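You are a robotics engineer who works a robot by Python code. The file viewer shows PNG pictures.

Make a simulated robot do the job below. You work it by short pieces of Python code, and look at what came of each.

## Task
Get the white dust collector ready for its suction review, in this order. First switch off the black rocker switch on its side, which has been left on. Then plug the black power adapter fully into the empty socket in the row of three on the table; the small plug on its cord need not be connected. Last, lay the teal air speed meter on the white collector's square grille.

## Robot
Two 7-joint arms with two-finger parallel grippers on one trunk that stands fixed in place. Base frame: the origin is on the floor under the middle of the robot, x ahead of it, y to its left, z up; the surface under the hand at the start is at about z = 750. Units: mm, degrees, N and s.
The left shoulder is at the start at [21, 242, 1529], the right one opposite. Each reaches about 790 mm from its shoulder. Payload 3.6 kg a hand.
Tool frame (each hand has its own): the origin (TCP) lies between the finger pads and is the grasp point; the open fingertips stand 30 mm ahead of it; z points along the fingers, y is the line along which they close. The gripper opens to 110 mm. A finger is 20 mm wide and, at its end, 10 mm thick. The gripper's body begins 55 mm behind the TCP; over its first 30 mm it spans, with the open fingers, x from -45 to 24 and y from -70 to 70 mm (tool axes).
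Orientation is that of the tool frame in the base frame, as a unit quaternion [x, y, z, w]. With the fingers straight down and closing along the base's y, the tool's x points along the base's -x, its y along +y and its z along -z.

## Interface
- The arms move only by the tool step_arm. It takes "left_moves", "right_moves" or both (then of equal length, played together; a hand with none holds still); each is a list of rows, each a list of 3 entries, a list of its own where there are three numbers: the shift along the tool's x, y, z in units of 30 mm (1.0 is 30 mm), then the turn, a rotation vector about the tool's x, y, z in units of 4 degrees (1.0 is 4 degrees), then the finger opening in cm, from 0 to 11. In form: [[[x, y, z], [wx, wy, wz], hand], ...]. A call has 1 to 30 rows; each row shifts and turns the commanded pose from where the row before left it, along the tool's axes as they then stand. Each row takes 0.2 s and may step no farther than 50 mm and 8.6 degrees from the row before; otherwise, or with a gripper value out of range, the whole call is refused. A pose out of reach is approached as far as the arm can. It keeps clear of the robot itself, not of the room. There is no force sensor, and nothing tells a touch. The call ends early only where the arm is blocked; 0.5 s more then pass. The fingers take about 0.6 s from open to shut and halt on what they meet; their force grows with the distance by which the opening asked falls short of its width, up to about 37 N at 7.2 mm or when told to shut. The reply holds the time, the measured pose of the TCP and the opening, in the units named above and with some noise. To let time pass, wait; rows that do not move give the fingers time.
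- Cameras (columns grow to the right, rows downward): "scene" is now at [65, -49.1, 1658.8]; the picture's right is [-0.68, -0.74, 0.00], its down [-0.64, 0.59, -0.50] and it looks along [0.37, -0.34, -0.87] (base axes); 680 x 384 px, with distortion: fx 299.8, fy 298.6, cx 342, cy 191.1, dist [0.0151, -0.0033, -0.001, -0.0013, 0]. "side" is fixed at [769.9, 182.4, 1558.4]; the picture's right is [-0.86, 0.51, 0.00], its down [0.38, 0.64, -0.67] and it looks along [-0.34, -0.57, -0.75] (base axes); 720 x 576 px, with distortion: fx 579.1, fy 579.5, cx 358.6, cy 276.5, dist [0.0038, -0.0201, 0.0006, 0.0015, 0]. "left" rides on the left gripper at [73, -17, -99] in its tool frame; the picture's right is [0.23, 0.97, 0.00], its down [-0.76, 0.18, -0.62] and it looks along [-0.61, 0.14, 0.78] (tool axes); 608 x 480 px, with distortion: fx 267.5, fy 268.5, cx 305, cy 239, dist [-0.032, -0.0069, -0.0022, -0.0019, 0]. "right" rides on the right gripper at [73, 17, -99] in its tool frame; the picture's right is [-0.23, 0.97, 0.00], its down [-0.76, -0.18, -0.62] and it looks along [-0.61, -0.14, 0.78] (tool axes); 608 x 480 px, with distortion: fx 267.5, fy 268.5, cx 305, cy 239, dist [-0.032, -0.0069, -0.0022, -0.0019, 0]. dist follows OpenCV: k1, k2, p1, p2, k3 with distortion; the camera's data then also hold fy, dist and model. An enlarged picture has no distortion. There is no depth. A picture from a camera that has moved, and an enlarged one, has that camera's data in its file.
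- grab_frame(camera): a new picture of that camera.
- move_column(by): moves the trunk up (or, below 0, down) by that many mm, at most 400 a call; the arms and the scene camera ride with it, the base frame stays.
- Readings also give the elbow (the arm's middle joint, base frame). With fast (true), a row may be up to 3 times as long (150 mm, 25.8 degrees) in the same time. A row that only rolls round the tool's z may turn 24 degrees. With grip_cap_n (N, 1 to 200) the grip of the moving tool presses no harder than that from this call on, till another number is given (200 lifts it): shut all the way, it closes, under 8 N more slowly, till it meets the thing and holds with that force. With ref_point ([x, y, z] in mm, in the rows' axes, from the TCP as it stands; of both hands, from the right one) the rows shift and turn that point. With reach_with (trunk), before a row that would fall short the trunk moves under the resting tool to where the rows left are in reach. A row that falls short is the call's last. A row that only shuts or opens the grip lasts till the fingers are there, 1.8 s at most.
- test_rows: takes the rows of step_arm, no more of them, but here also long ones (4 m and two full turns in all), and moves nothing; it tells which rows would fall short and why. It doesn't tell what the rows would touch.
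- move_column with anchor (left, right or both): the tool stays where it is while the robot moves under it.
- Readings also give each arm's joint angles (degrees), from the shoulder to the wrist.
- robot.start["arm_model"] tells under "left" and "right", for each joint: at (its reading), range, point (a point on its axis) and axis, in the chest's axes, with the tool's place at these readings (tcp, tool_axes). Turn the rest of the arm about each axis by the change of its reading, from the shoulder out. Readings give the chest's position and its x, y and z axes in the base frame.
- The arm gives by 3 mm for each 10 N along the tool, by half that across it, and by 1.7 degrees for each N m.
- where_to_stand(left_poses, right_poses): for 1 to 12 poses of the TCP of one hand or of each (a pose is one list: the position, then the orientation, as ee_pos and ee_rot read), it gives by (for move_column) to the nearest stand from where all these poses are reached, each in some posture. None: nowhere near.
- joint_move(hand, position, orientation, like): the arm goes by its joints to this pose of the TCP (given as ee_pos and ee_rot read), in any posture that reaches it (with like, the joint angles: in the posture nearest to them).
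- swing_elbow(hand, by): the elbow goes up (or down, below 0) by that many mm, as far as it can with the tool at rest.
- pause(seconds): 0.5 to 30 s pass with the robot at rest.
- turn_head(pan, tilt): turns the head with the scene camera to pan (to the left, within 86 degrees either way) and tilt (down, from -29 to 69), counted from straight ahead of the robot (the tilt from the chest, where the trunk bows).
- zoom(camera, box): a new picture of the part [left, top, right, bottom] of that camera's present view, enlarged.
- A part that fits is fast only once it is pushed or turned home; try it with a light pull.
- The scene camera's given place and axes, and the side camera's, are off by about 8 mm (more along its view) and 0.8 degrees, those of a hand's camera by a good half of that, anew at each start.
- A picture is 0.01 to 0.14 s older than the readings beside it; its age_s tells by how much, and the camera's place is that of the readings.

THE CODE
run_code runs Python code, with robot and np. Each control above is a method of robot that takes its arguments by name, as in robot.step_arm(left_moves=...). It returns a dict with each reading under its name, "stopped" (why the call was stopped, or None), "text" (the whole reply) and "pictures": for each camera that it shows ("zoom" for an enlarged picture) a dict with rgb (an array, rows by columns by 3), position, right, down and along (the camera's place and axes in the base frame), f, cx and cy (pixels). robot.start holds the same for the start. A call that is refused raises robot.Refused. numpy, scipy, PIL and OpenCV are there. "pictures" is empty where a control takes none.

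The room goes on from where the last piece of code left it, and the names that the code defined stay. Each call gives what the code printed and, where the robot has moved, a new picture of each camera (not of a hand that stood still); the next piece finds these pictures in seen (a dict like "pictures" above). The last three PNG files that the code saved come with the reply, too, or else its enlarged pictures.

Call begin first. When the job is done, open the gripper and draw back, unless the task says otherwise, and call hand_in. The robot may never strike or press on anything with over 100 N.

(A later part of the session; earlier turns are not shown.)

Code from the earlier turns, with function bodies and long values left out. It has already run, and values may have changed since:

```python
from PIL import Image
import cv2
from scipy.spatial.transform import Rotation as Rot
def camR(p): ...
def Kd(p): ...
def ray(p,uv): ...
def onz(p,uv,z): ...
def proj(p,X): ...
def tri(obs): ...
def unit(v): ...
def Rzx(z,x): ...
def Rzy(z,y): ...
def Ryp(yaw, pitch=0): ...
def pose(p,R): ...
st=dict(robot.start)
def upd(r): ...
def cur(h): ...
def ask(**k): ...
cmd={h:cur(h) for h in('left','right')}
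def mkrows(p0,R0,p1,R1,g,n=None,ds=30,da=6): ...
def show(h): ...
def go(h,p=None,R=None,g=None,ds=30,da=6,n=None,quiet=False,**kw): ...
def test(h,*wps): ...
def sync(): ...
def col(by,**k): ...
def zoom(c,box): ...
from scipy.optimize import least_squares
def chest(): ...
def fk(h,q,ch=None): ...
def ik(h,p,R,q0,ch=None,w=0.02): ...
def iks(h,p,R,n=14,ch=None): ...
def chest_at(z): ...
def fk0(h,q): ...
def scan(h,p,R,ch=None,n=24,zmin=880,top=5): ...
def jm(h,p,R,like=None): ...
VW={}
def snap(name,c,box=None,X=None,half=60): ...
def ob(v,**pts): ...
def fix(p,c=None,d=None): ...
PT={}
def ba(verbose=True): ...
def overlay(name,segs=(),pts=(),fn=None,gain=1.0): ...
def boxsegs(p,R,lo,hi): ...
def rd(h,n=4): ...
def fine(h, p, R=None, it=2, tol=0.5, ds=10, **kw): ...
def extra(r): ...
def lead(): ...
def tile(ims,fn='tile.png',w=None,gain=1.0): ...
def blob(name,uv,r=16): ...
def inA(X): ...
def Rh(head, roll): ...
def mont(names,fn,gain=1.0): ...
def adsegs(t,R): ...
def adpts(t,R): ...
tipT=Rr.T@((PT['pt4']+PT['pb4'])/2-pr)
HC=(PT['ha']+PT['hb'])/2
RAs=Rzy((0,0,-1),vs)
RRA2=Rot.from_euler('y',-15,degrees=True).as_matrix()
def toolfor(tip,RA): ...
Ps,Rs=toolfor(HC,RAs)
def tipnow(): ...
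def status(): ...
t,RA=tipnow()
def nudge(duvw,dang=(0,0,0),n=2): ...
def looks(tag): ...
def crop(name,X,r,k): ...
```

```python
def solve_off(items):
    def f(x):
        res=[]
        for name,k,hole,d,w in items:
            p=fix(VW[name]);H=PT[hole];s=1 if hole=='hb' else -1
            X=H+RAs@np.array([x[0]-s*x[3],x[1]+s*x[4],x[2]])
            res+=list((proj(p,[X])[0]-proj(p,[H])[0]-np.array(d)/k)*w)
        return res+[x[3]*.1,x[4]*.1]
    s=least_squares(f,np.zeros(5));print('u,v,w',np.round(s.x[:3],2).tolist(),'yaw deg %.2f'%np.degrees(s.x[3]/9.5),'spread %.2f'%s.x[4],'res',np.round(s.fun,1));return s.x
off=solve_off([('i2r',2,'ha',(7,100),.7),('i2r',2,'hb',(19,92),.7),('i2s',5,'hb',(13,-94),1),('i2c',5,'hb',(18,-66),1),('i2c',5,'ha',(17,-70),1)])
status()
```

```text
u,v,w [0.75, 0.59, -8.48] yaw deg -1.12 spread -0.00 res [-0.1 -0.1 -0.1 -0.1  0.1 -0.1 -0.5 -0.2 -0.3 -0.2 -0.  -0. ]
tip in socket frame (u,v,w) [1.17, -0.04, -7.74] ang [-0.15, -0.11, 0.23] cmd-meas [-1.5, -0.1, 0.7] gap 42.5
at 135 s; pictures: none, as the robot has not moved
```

```python
nudge((-0.5,-0.6,4),(0.1,0,0.9),n=3)
tgt=np.array([0.42,-0.63])
for i in range(4):
    t,RA=tipnow();e=tgt-(RAs.T@(t-HC))[:2]
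    if np.abs(e).max()<0.35:break
    nudge((0.6*e[0],0.6*e[1],0),n=2)
looks('i3')
crop('i3r',HC+[0,0,3],150,2);crop('i3s',HC+[0,0,3],60,5);crop('i3c',HC+[0,0,3],60,5)
```

```text
tip in socket frame (u,v,w) [0.35, -2.09, -2.84] ang [0.05, -0.09, 0.63] cmd-meas [-1.1, 1.2, -0.2] gap 42.5
tip in socket frame (u,v,w) [-1.52, -0.09, -2.84] ang [-0.05, -0.04, 0.61] cmd-meas [0.8, 0.2, -0.2] gap 42.5
tip in socket frame (u,v,w) [1.03, -0.64, -3.34] ang [-0.05, -0.04, 0.61] cmd-meas [-0.6, 0.5, 0.3] gap 42.5
tip in socket frame (u,v,w) [0.81, 0.7, -4.04] ang [-0.05, -0.04, 0.61] cmd-meas [-0.7, -0.9, 1.0] gap 42.5
tip in socket frame (u,v,w) [-0.79, -0.98, -4.44] ang [0.07, -0.09, 0.52] cmd-meas [0.6, -0.1, 1.4] gap 42.5
i3r origin [ 79 109] scale 2
i3s origin [299 247] scale 5
i3c origin [283 158] scale 5
at 138 s; pictures: scene, right, side, i3r_c.png, i3s_c.png, i3c_c.png
```

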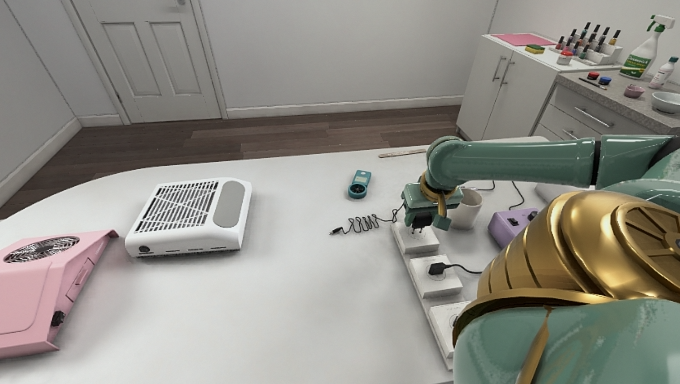

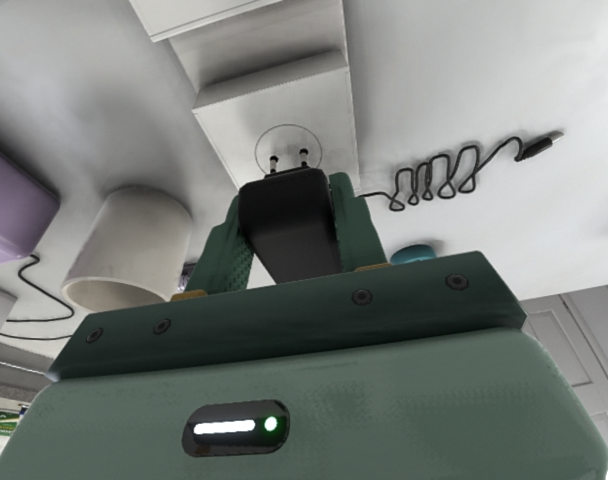

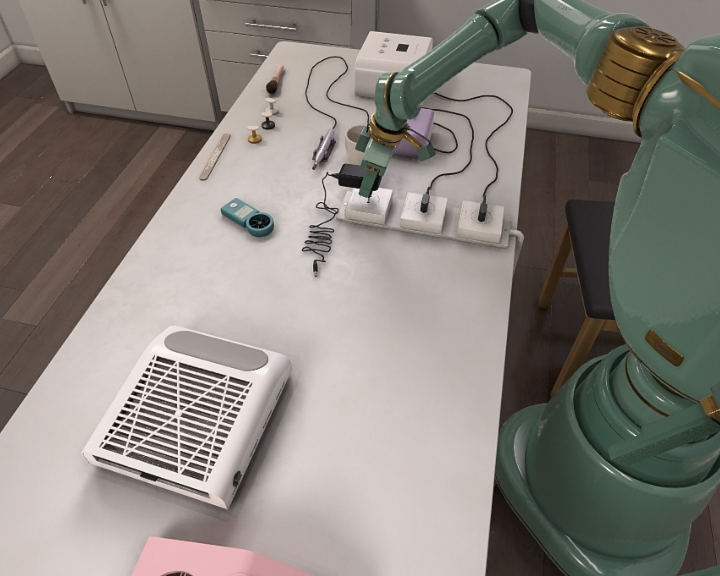

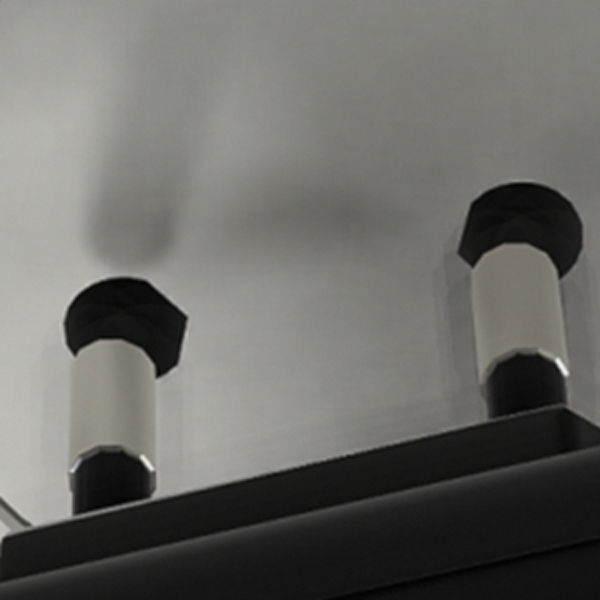

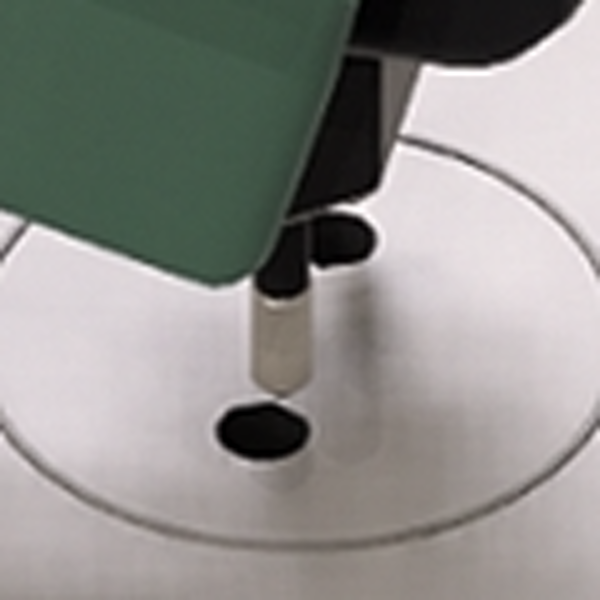

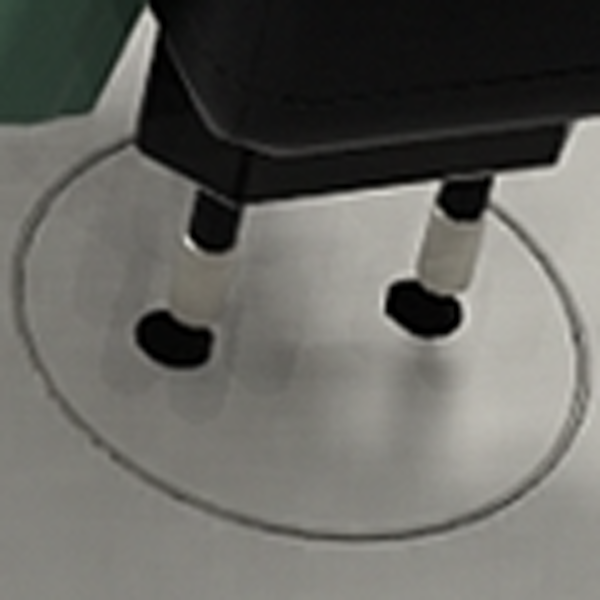

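```python
off=solve_off([('i3r',2,'ha',(-13,44),.7),('i3r',2,'hb',(-5,40),.7),('i3s',5,'hb',(19,-50),1),('i3c',5,'hb',(22,-29),1),('i3c',5,'ha',(21,-32),1)])
nudge((-off[0],-off[1],1.5),(0,0,-0.6*np.degrees(off[3]/9.5)),n=3)
looks('i4')
crop('i4r',HC+[0,0,3],150,2);crop('i4s',HC+[0,0,3],60,5);crop('i4c',HC+[0,0,3],60,5)
```

```text
u,v,w [0.99, -0.28, -4.38] yaw deg -0.57 spread 0.02 res [-0.1 -0.  -0.2 -0.3 -0.2 -0.6 -0.7 -0.2 -0.4 -0.  -0.   0. ]
tip in socket frame (u,v,w) [-0.55, -0.3, -3.45] ang [0.0, -0.35, 1.13] cmd-meas [-0.9, -0.5, 1.9] gap 42.5
i4r origin [ 81 117] scale 2
i4s origin [299 247] scale 5
i4c origin [284 156] scale 5
at 140 s; pictures: scene, side, i4r_c.png, i4s_c.png, i4c_c.png
```

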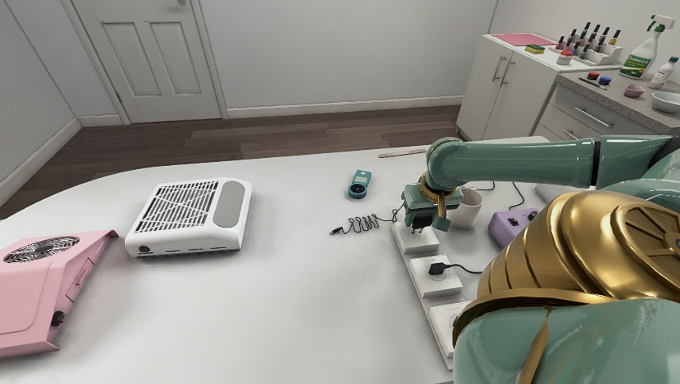

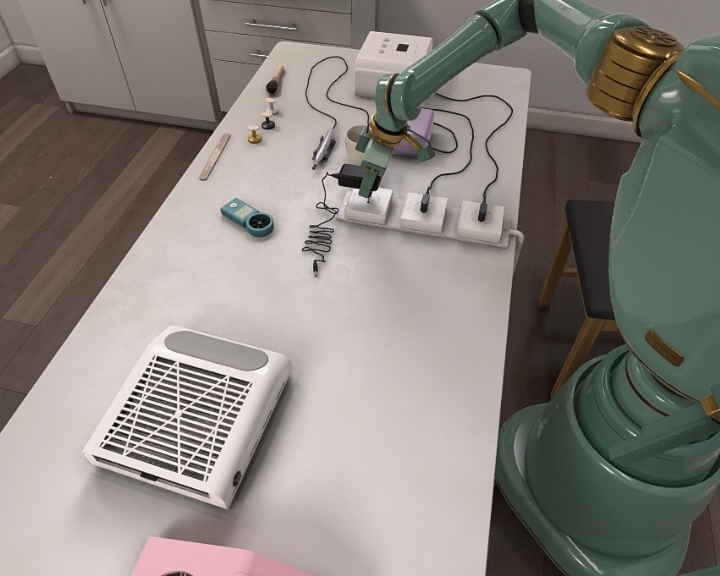

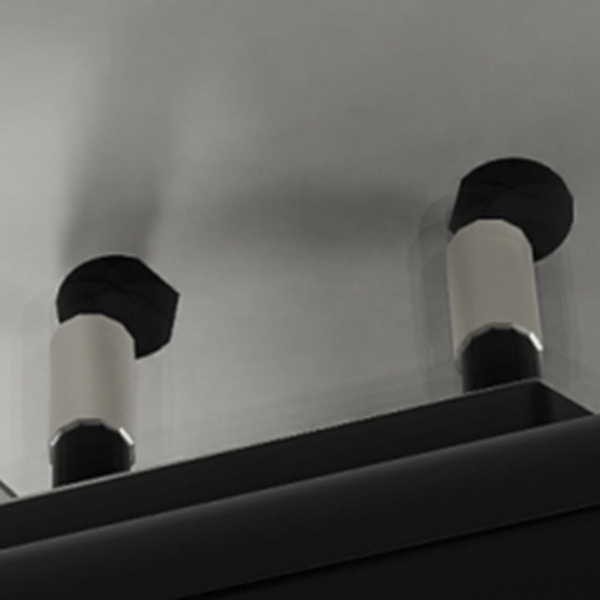

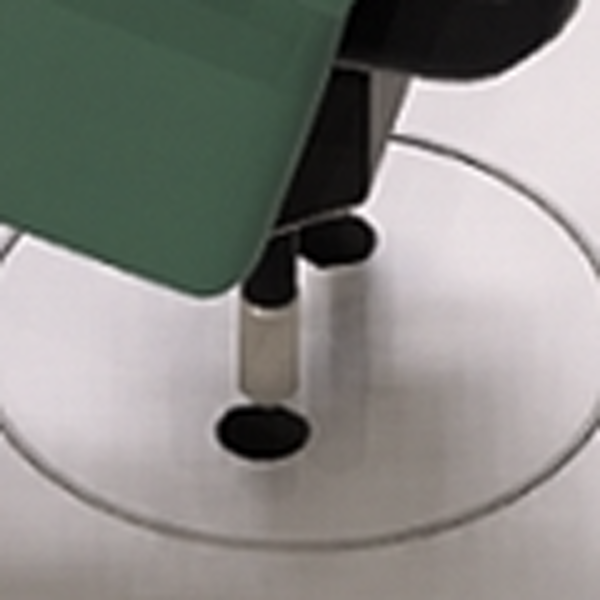

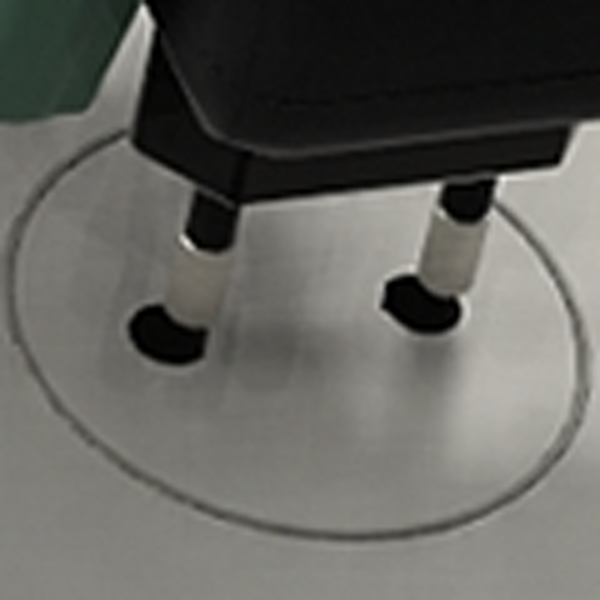

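```python
off=solve_off([('i4r',2,'ha',(-25,42),.7),('i4r',2,'hb',(-21,42),.7),('i4s',5,'hb',(6,-41),1),('i4c',5,'hb',(27,-25),1),('i4c',5,'ha',(24,-27),1)])
nudge((-off[0],-off[1],2.0),n=3)
looks('i5')
crop('i5r',HC+[0,0,3],150,2);crop('i5s',HC+[0,0,3],60,5);crop('i5c',HC+[0,0,3],60,5)
```

```text
u,v,w [0.01, -1.21, -2.67] yaw deg -0.12 spread 0.02 res [-0.1 -0.  -0.3 -0.3 -0.2 -0.7 -1.  -0.4 -0.2 -0.1 -0.   0. ]
tip in socket frame (u,v,w) [-0.91, -0.01, -0.26] ang [0.07, -0.49, 1.14] cmd-meas [-0.7, 0.4, 0.7] gap 42.5
i5r origin [ 82 120] scale 2
i5s origin [299 247] scale 5
i5c origin [284 156] scale 5
at 141 s; pictures: scene, side, i5r_c.png, i5s_c.png, i5c_c.png
```

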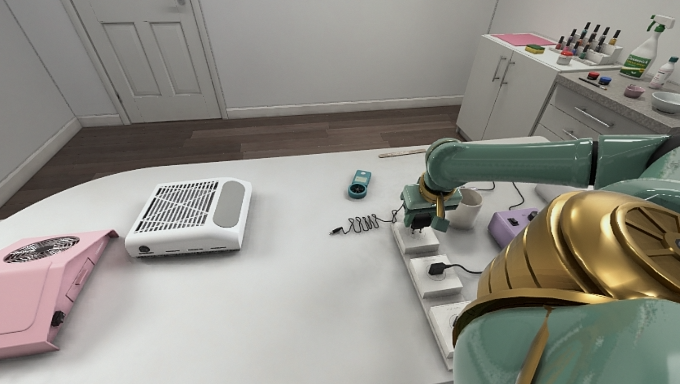

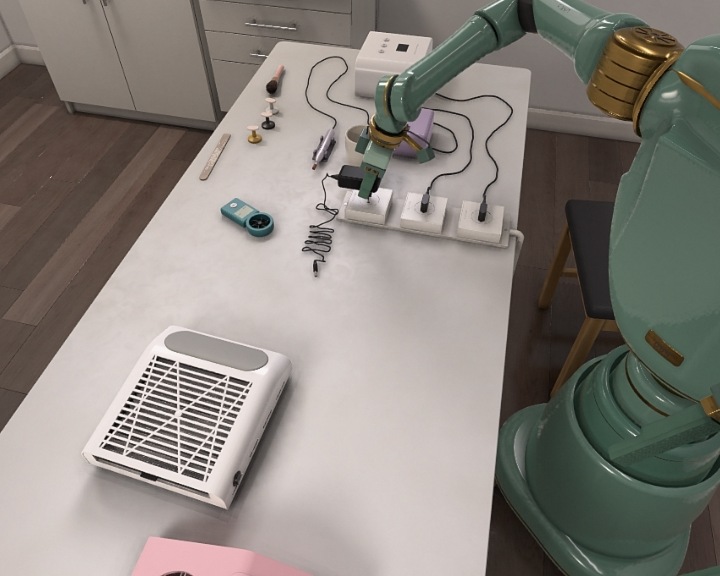

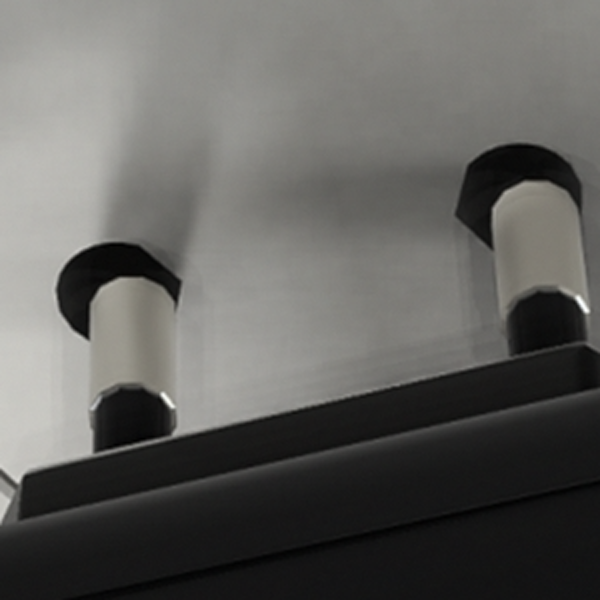

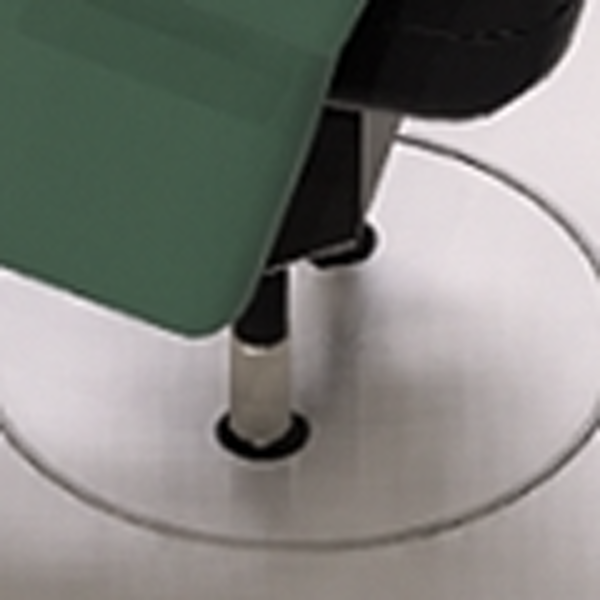

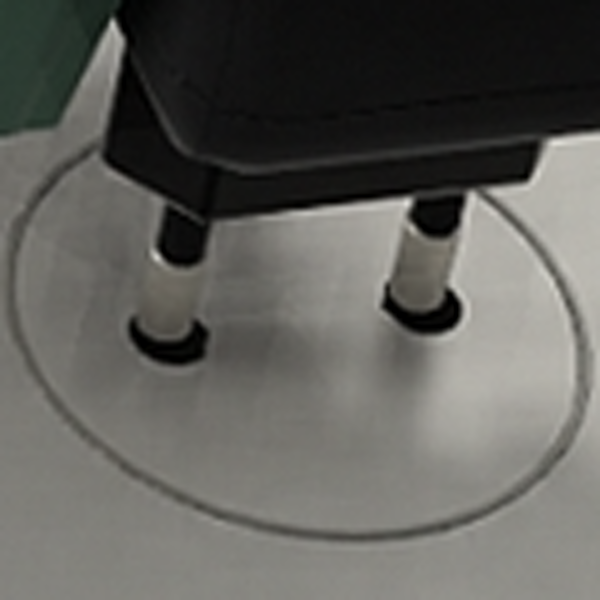

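```python
off=solve_off([('i5r',2,'ha',(14,15),.7),('i5r',2,'hb',(15,17),.7),('i5s',5,'hb',(-3,-2),1),('i5c',5,'hb',(-3,-11),1),('i5c',5,'ha',(-4,-12),1)])
nudge((0.15,-0.35,2),n=2)
nudge((0,0,4),n=4)
looks('i6')
crop('i6r',HC+[0,0,3],150,2);crop('i6s',HC+[0,0,10],150,2);crop('i6c',HC+[0,0,3],100,3)
```

```text
u,v,w [-0.23, 0.59, -1.06] yaw deg 0.08 spread -0.01 res [-0.2  0.  -0.1 -0.5 -0.5 -1.1 -0.7 -0.1 -0.5  0.2  0.  -0. ]
tip in socket frame (u,v,w) [-0.76, -1.0, 1.14] ang [0.07, -0.49, 1.14] cmd-meas [-0.7, 1.0, 1.3] gap 42.5
tip in socket frame (u,v,w) [-1.99, 0.05, 4.94] ang [0.29, -0.59, 1.07] cmd-meas [0.5, -0.2, 1.5] gap 42.5
i6r origin [ 80 118] scale 2
i6s origin [209 140] scale 2
i6c origin [246 112] scale 3
at 142 s; pictures: scene, right, side, i6r_c.png, i6s_c.png, i6c_c.png
```

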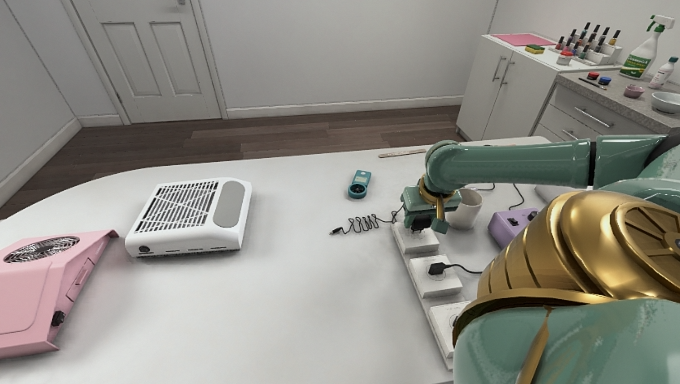

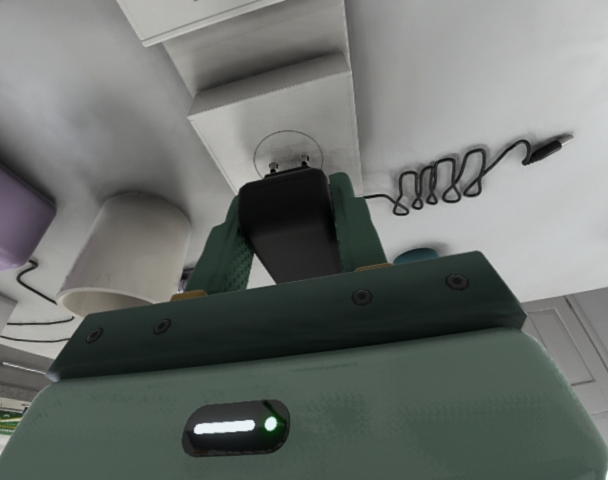

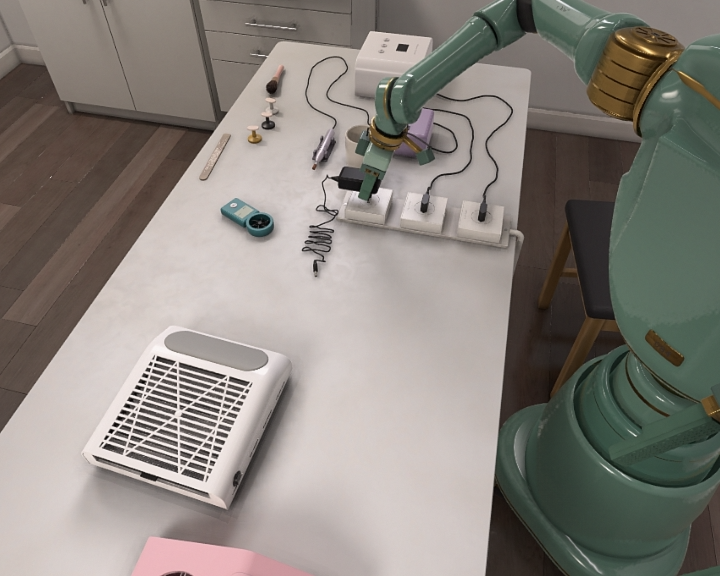

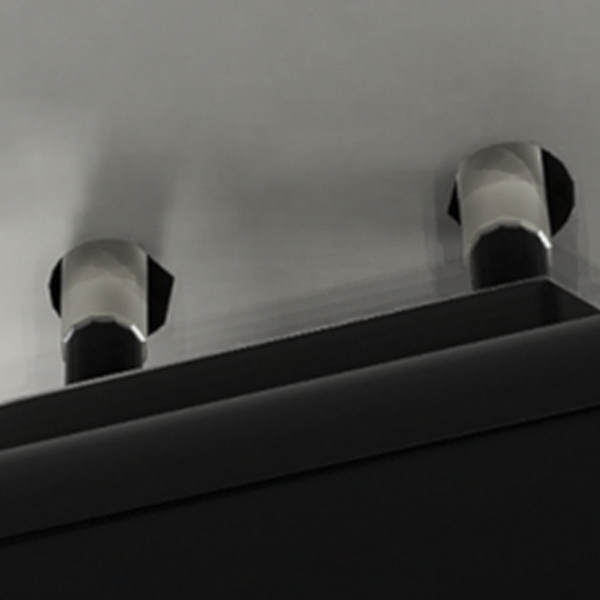

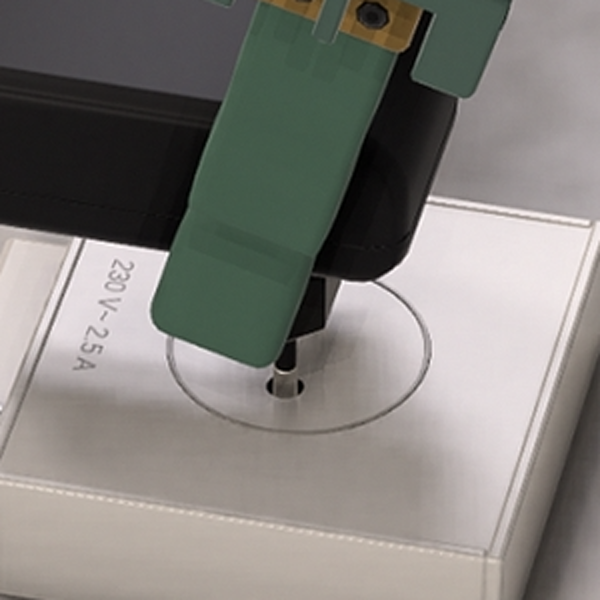

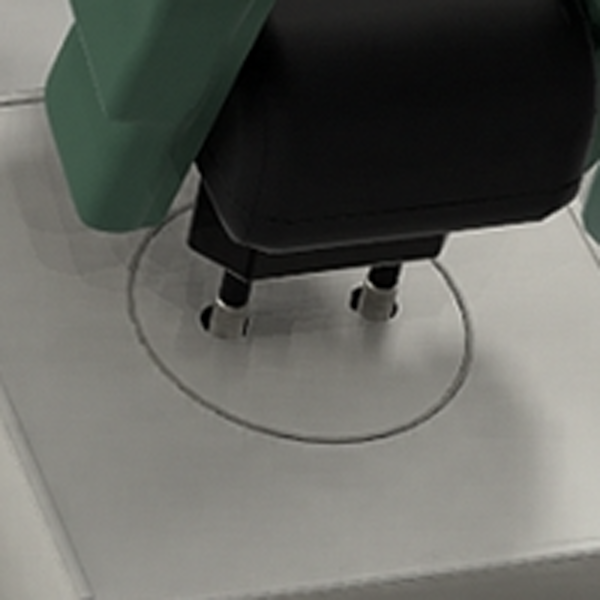

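```python
for i in range(4):
    nudge((0,0,3.5),n=3)
    lag=(RAs.T@(cmd['right'][0]-cur('right')[0]))[2]
    if lag>8:break
looks('i7')
crop('i7r',HC+[0,0,3],150,2);crop('i7s',HC+[0,0,10],150,2);crop('i7c',HC+[0,0,3],100,3)
```

```text
tip in socket frame (u,v,w) [-1.02, -0.84, 5.94] ang [0.05, -0.61, 0.93] cmd-meas [-0.5, 0.9, 4.0] gap 42.5
tip in socket frame (u,v,w) [-1.76, -0.45, 11.64] ang [0.08, -0.5, 1.04] cmd-meas [0.3, 0.5, 1.8] gap 42.5
tip in socket frame (u,v,w) [-1.2, -1.51, 11.44] ang [0.15, -0.65, 0.94] cmd-meas [-0.4, 1.5, 5.5] gap 42.5
tip in socket frame (u,v,w) [-0.61, 0.52, 13.34] ang [0.11, -0.76, 0.94] cmd-meas [-1.1, -0.5, 7.1] gap 42.5
i7r origin [ 81 146] scale 2
i7s origin [209 130] scale 2
i7c origin [246 105] scale 3
at 145 s; pictures: scene, right, side, i7r_c.png, i7s_c.png, i7c_c.png
```

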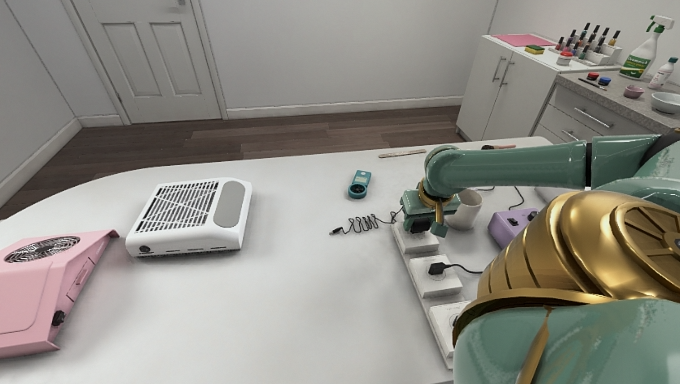

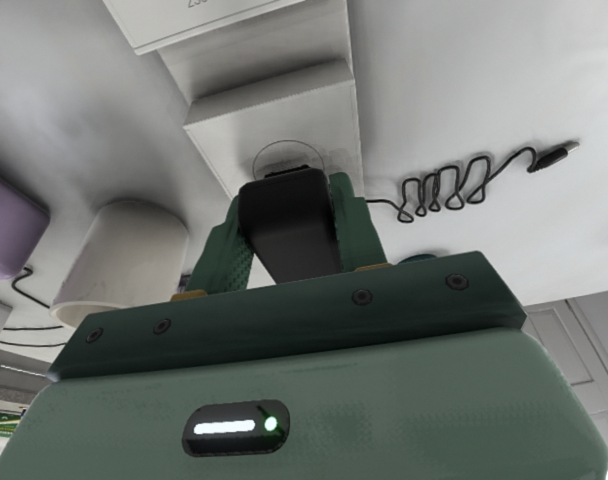

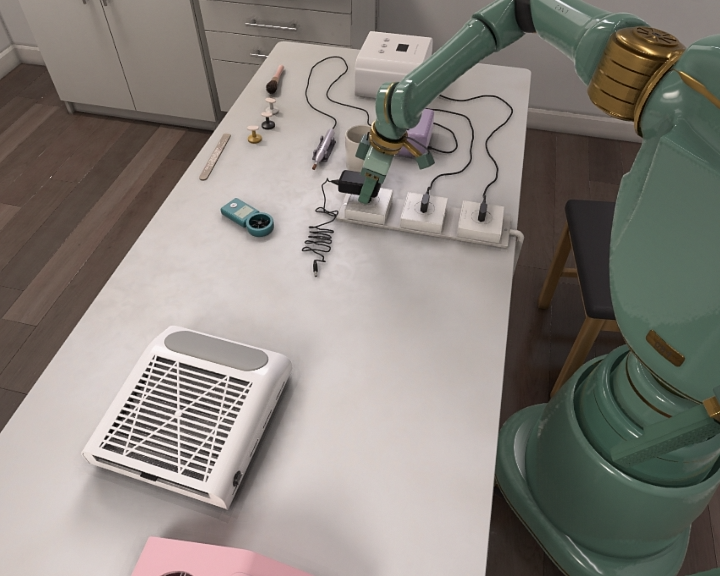

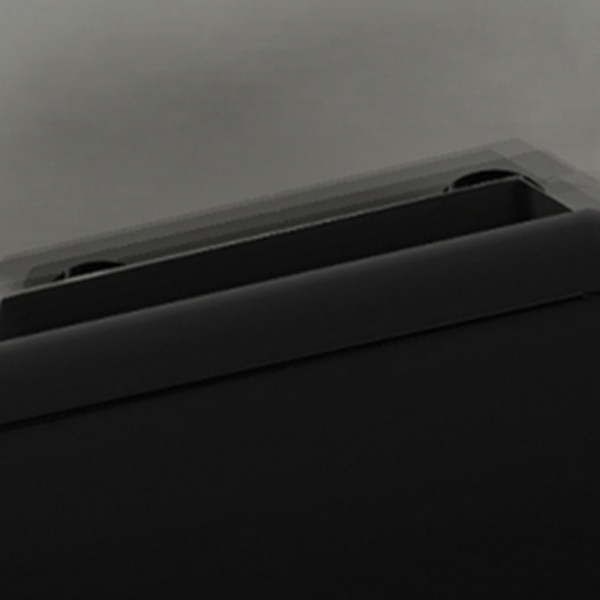

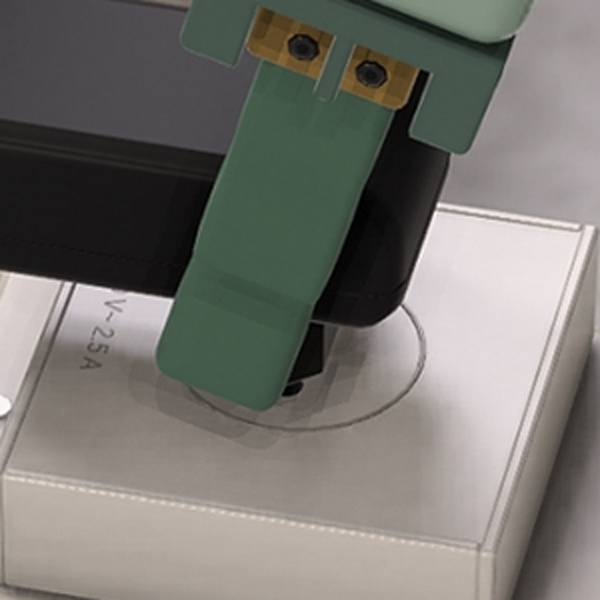

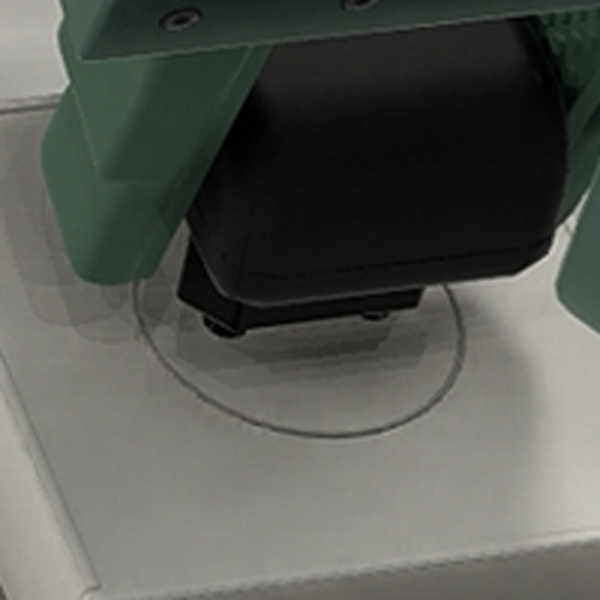

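```python
for i in range(4):
    nudge((-0.15,0,2.8),n=3)
    lag=(RAs.T@(cmd['right'][0]-cur('right')[0]))[2]
    if lag>12:break
looks('i8')
crop('i8r',HC+[0,0,3],150,2);crop('i8s',HC+[0,0,10],150,2);crop('i8c',HC+[0,0,3],100,3)
```

```text
tip in socket frame (u,v,w) [-1.44, 0.55, 14.74] ang [0.35, -0.73, 1.07] cmd-meas [-0.4, -0.8, 8.5] gap 42.5
tip in socket frame (u,v,w) [-1.32, 0.66, 17.74] ang [0.11, -0.76, 0.94] cmd-meas [-0.7, -0.7, 8.3] gap 42.5
tip in socket frame (u,v,w) [-1.4, 0.52, 17.73] ang [0.17, -0.91, 0.94] cmd-meas [-0.9, -0.6, 11.1] gap 42.5
tip in socket frame (u,v,w) [-1.52, 0.68, 17.83] ang [-0.12, -1.03, 0.9] cmd-meas [-1.1, -0.5, 13.8] gap 42.5
i8r origin [ 83 155] scale 2
i8s origin [209 127] scale 2
i8c origin [245  99] scale 3
at 149 s; pictures: scene, right, side, i8r_c.png, i8s_c.png, i8c_c.png
```

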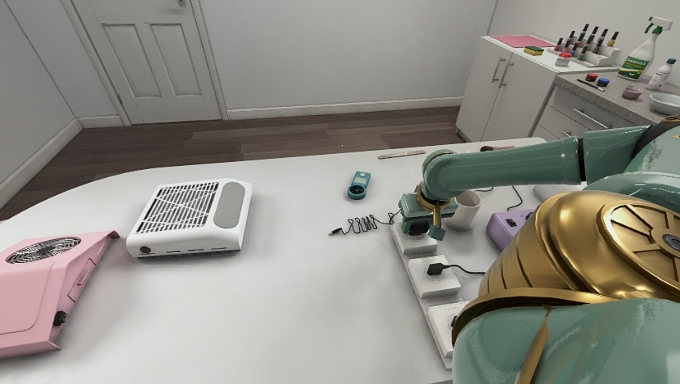

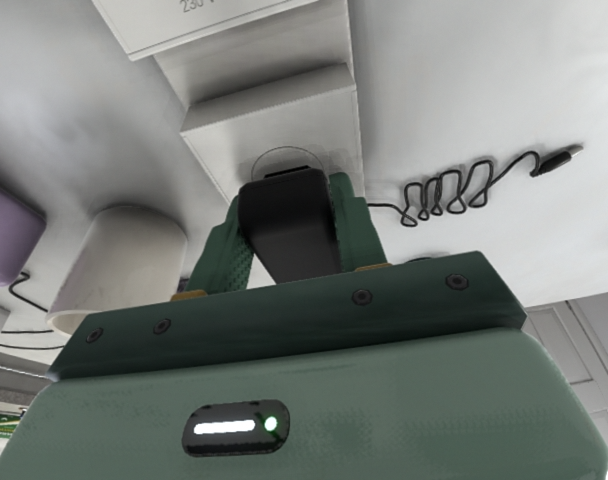

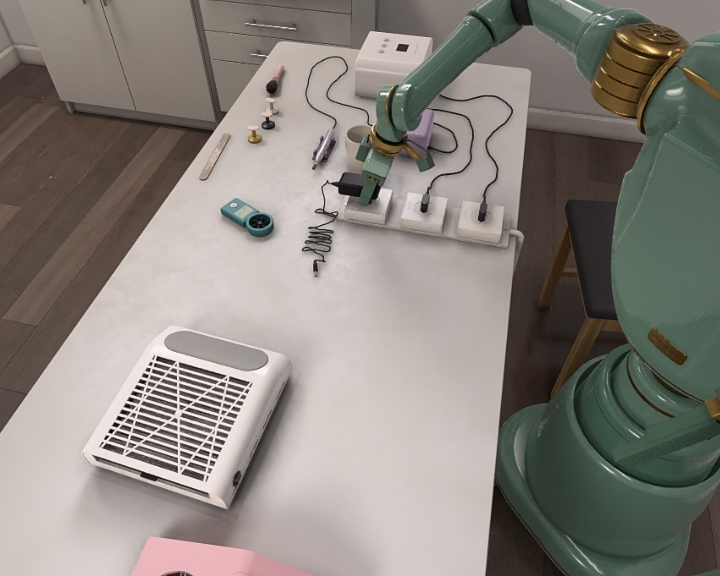

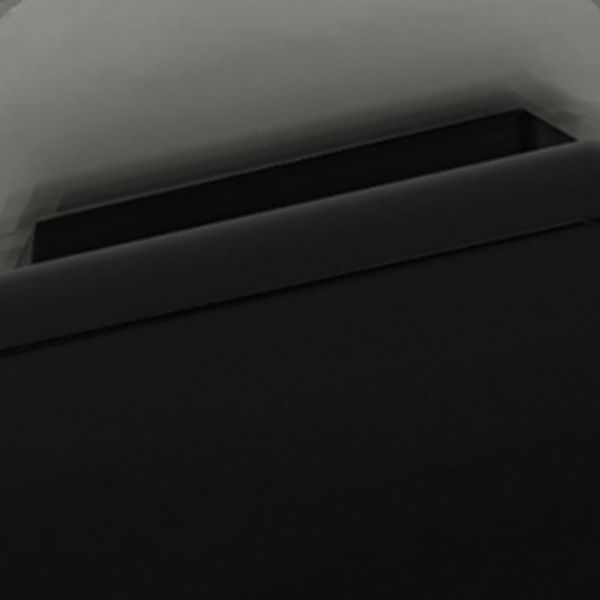

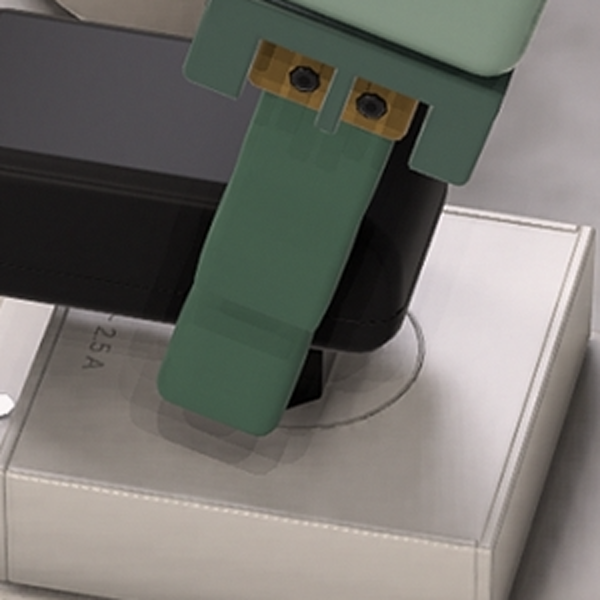

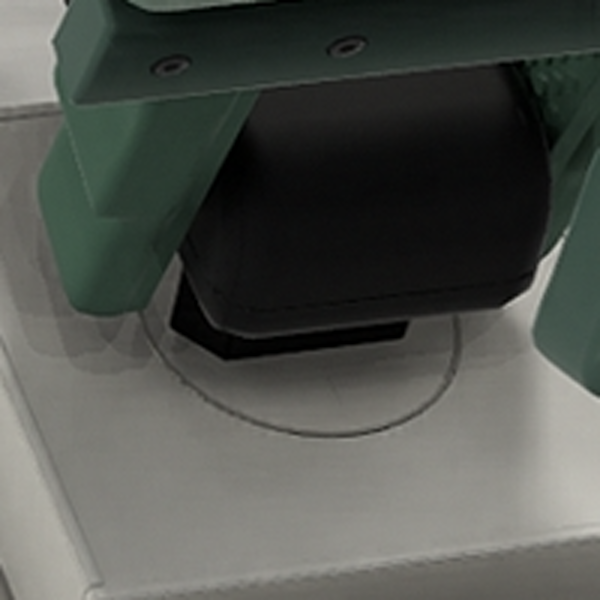

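```python
nudge((0.9,0.3,-12),n=6)
go('right',g=6.2,n=3)
p,R=cmd['right']
go('right',p+[0,0,70],ds=10)
snap('j1s','side',X=[HC+[0,0,15]],half=45)
snap('j1c','scene',X=[HC+[0,0,15]],half=30)
# low viewing pose from the open side
Rv=Ryp(-100,42);camT=np.array([73.4,23.4,-104.3])
Pv=HC+np.array([0.35,0.94,0])*260+[0,0,55]-Rv@camT
print(Pv,Pv+Rv@np.array([10,0,30]))
test('right',((370,-480,930),Ryp(-70,25)),(Pv+[0,0,60],Rv),(Pv,Rv))
```

```text
tip in socket frame (u,v,w) [-1.45, 0.65, 17.84] ang [-0.1, -0.67, 0.91] cmd-meas [0.1, -0.1, 1.8] gap 42.5
right p [ 279.  -589.3  821.2] z [0.18, -0.19, -0.97] x [-0.68, 0.69, -0.26] err [-0.1 -0.1  2.2] ang [ 0.   0.3 -0. ] gap 62.5 q [104.0, 110.7, -125.1, 110.7, 78.8, -62.5, 74.2] elb [-7.4, -541.9, 1145.2]
right p [ 279.4 -589.5  889.7] z [0.18, -0.19, -0.97] x [-0.68, 0.69, -0.26] err [ 0.3 -0.3  0.7] ang [0.1 0.3 0. ] gap 62.5 q [99.9, 116.2, -107.3, 117.0, 91.2, -77.1, 73.5] elb [-34.3, -527.9, 1152.9]
[ 325.7 -463.9  808.1] [ 323.5 -476.4  779.1]
right hand would fall short: row 2, 3 (row 2: joint 7 at its end (1 is at the shoulder); short by 42.0 mm and 19.0 degrees; another posture of the arm reaches the last pose; with reach_with the robot looks for a place from which the rows are in reach)
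at 153 s; pictures: scene, right, side, 284_zoom.png, 286_zoom.png
```

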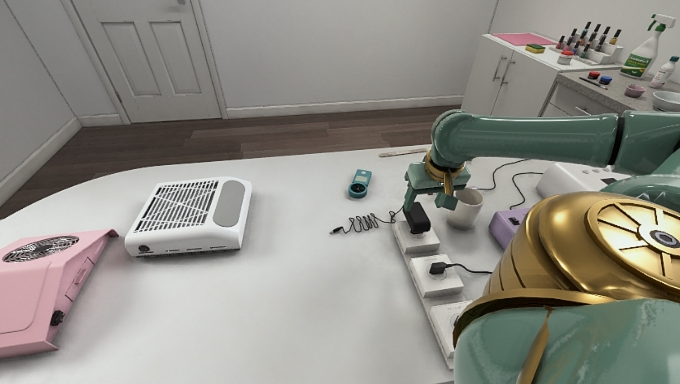

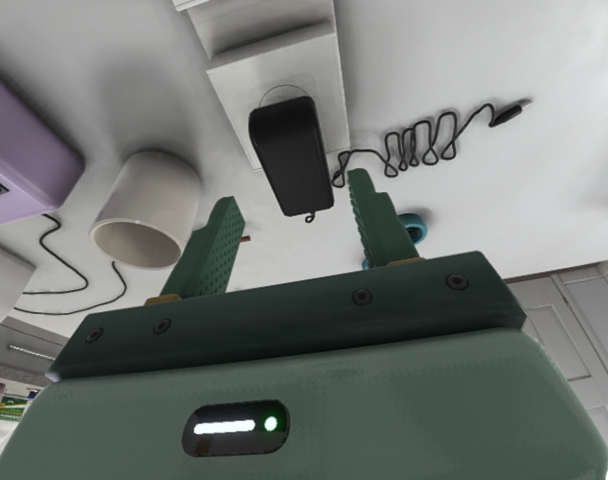

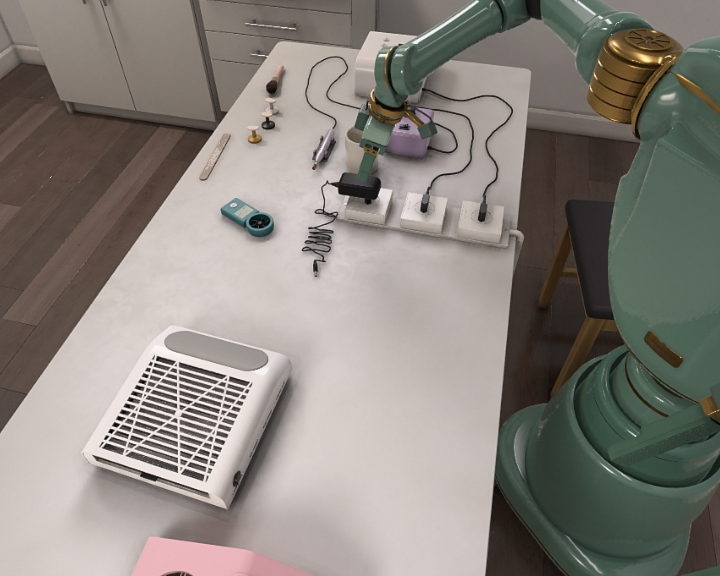

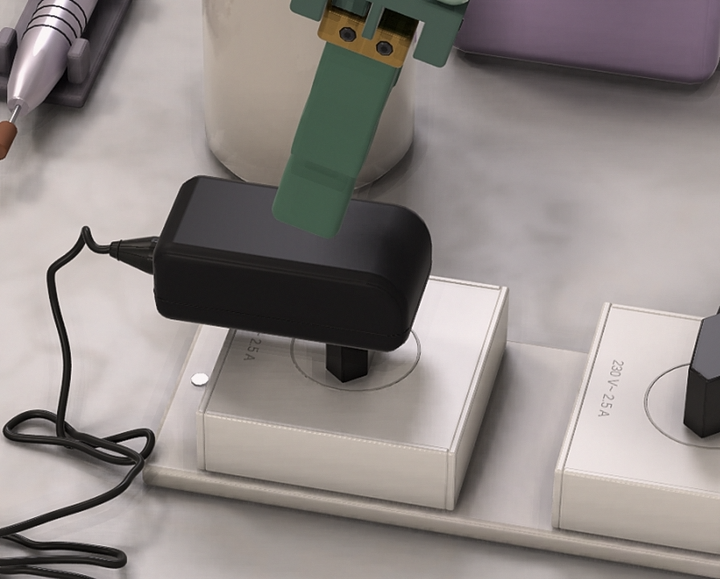

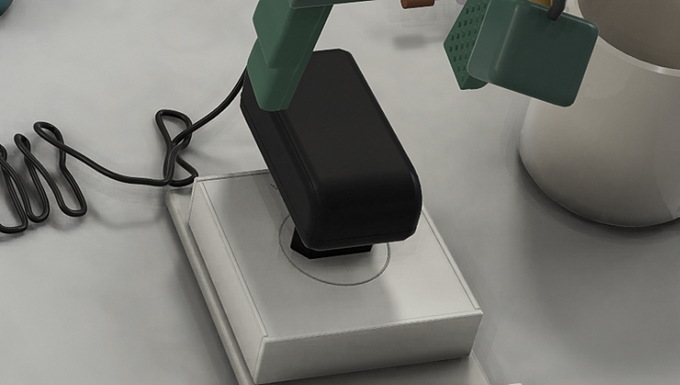

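```python
for a,b in[((342,382),(290,248)),((367,374),(309,259))]:
    X,e=tri([(fix(VW['j1s']),a),(fix(VW['j1c']),b)]);print(RAs.T@(X-HC),e)
Rv=Ryp(-72,45)
t=test('right',((300,-570,930),Rs),((400,-470,930),Ryp(-60,30)),((420,-440,815),Rv))
if 'every row' in t:
    go('right',(300,-570,930),Rs,g=11,quiet=True);go('right',(400,-470,930),Ryp(-60,30),quiet=True);go('right',(420,-440,815),Rv,ds=15)
    snap('j2r','right',X=[HC+[0,0,15]],half=55)
    overlay('j2r',gain=1.4)
```

```text
[-0.6 17.4 -0.7] [0.0, 0.0]
[ 6.5 12.6 -1.4] [0.0, 0.0]
every row is in reach
right p [ 419.5 -440.1  816.4] z [0.22, -0.67, -0.71] x [-0.22, 0.67, -0.71] err [-0.5 -0.1  1.4] ang [-0. -0. -0.] gap 110.0 q [61.3, 65.1, -86.9, 114.5, 67.7, -121.0, 172.5] elb [204.9, -512.3, 1067.8]
at 158 s; pictures: scene, right, side, j2r_ov.png
```

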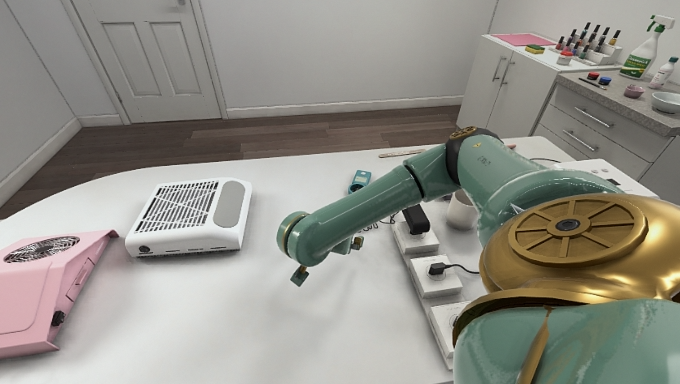

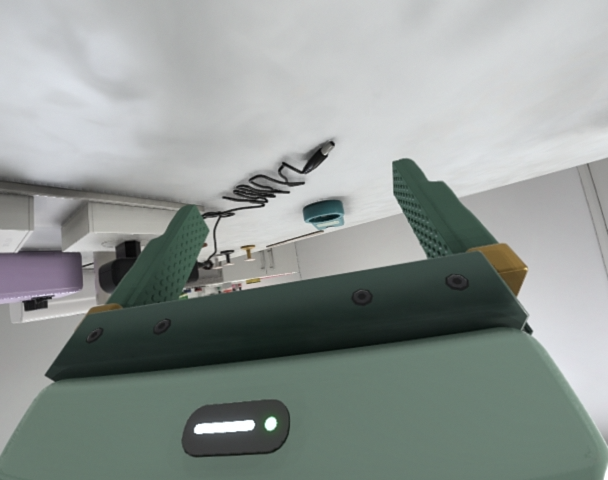

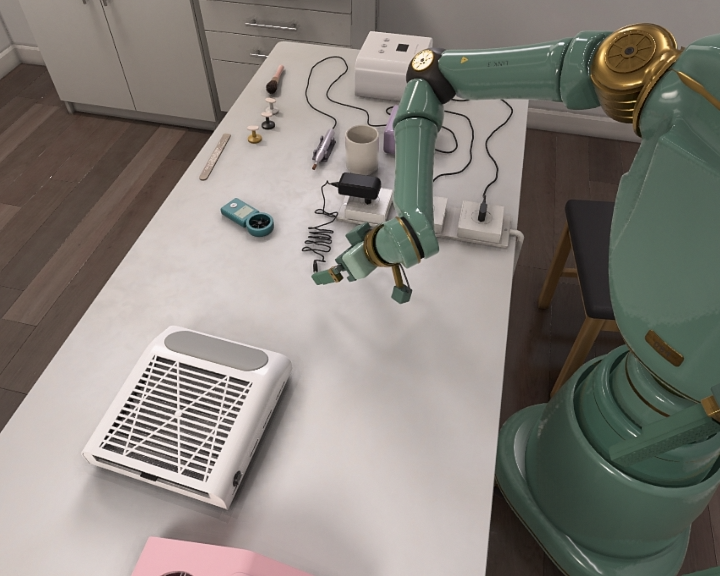

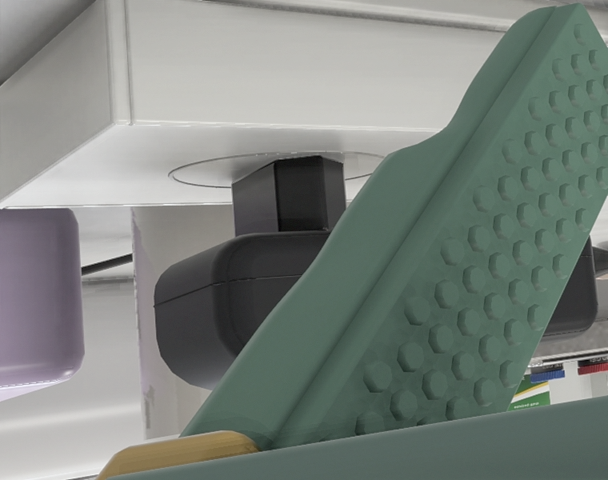

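```python
# ring radius from an earlier close view
p=fix(VW['r11']);print([np.linalg.norm((onz(p,uv,HC[2])-HC)[:2]) for uv in[(205,275),(342,285),(272,217),(274,343)]])
snap('j3r','right',X=[HC+[0,0,3]],half=34)
th=np.linspace(0,2*np.pi,60);ring=[HC+RAs@np.array([21.5*np.cos(a),21.5*np.sin(a),0]) for a in th]
hexp=[HC+RAs@np.array(a) for a in[(6.85,-12.3,0),(6.85,12.3,0),(0,17.7,0),(-6.85,12.3,0)]]
overlay('j3r',[],ring[::3]+hexp,gain=1.3)
Image.fromarray(VW['j3r']['rgb']).save('j3r_raw.png')
print(proj(fix(VW['j3r']),hexp),proj(fix(VW['j3r']),[hexp[2]+[0,0,1]]))
```

```text
[np.float64(20.889701570130313), np.float64(21.19955088974962), np.float64(21.04937751489145), np.float64(20.247715572739438)]
[[179.2 230.9]
 [250.9 195. ]
 [326.5 187. ]
 [365.1 195.6]] [[327.1 194.5]]
at 158 s; pictures: j3r_ov.png, j3r_raw.png
```

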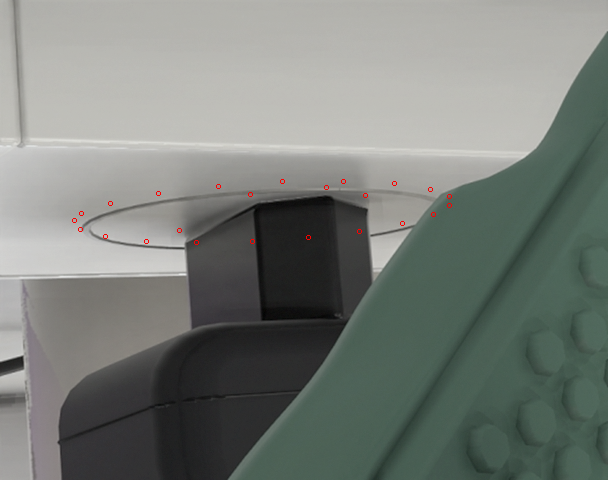

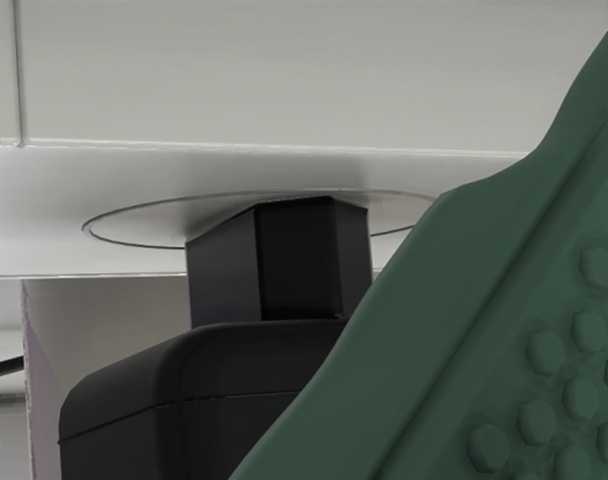

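```python
go('right',(440,-470,930),Ryp(-50,30),ds=15,quiet=True)
col(-150,anchor='right')
r=upd(robot.turn_head(pan=-40,tilt=28))
MT=np.array([(470,-640,760),(590,-730,770),(530,-720,760),(550,-660,770)])
snap('m1s','side',X=MT,half=15);snap('m1c','scene',X=MT,half=15)
go('right',(500,-640,900),Ryp(-35,10))
snap('m1r','right',X=MT,half=20)
mont(['m1s','m1c','m1r'],'')
```

```text
t: 163.5
left_ee_pos: [519.5, 170.5, 1031.5]
left_ee_rot: [0.244, 0.907, -0.088, 0.331]
left_finger_gap: 79.7
left_joint angles: [121.6, 55.8, -67.7, 127.3, 117.6, -98.8, 74.6]
left_elbow: [331.6, 483.4, 1064.3]
right_ee_pos: [438.5, -470.8, 931.7]
right_ee_rot: [0.412, 0.874, -0.109, 0.235]
right_finger_gap: 110.0
right_joint angles: [93.5, 94.4, -55.6, 132.1, 116.9, -125.4, 127.8]
right_elbow: [141.3, -554.5, 1028.5]
trunk travel left (down, up): [-132.0, 632.0]
chest position: [120.1, -0.4, 1019.5]
chest axes: [[0.9418, 0.0, -0.3361], [0.0, 1.0, 0.0], [0.3361, 0.0, 0.9418]]
head pan, tilt: [-54.9, 40.0]
right p [ 499.7 -641.5  900. ] z [0.14, -0.09, -0.99] x [-0.81, 0.56, -0.17] err [-0.3 -1.5  0. ] ang [0.3 0.1 0.3] gap 110.0 q [92.8, 82.9, -55.7, 75.1, 120.4, -120.4, 65.5] elb [204.6, -547.7, 1008.6]
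at 166 s; pictures: scene, right, left, side, m1s.png, m1c.png, m1r.png
```

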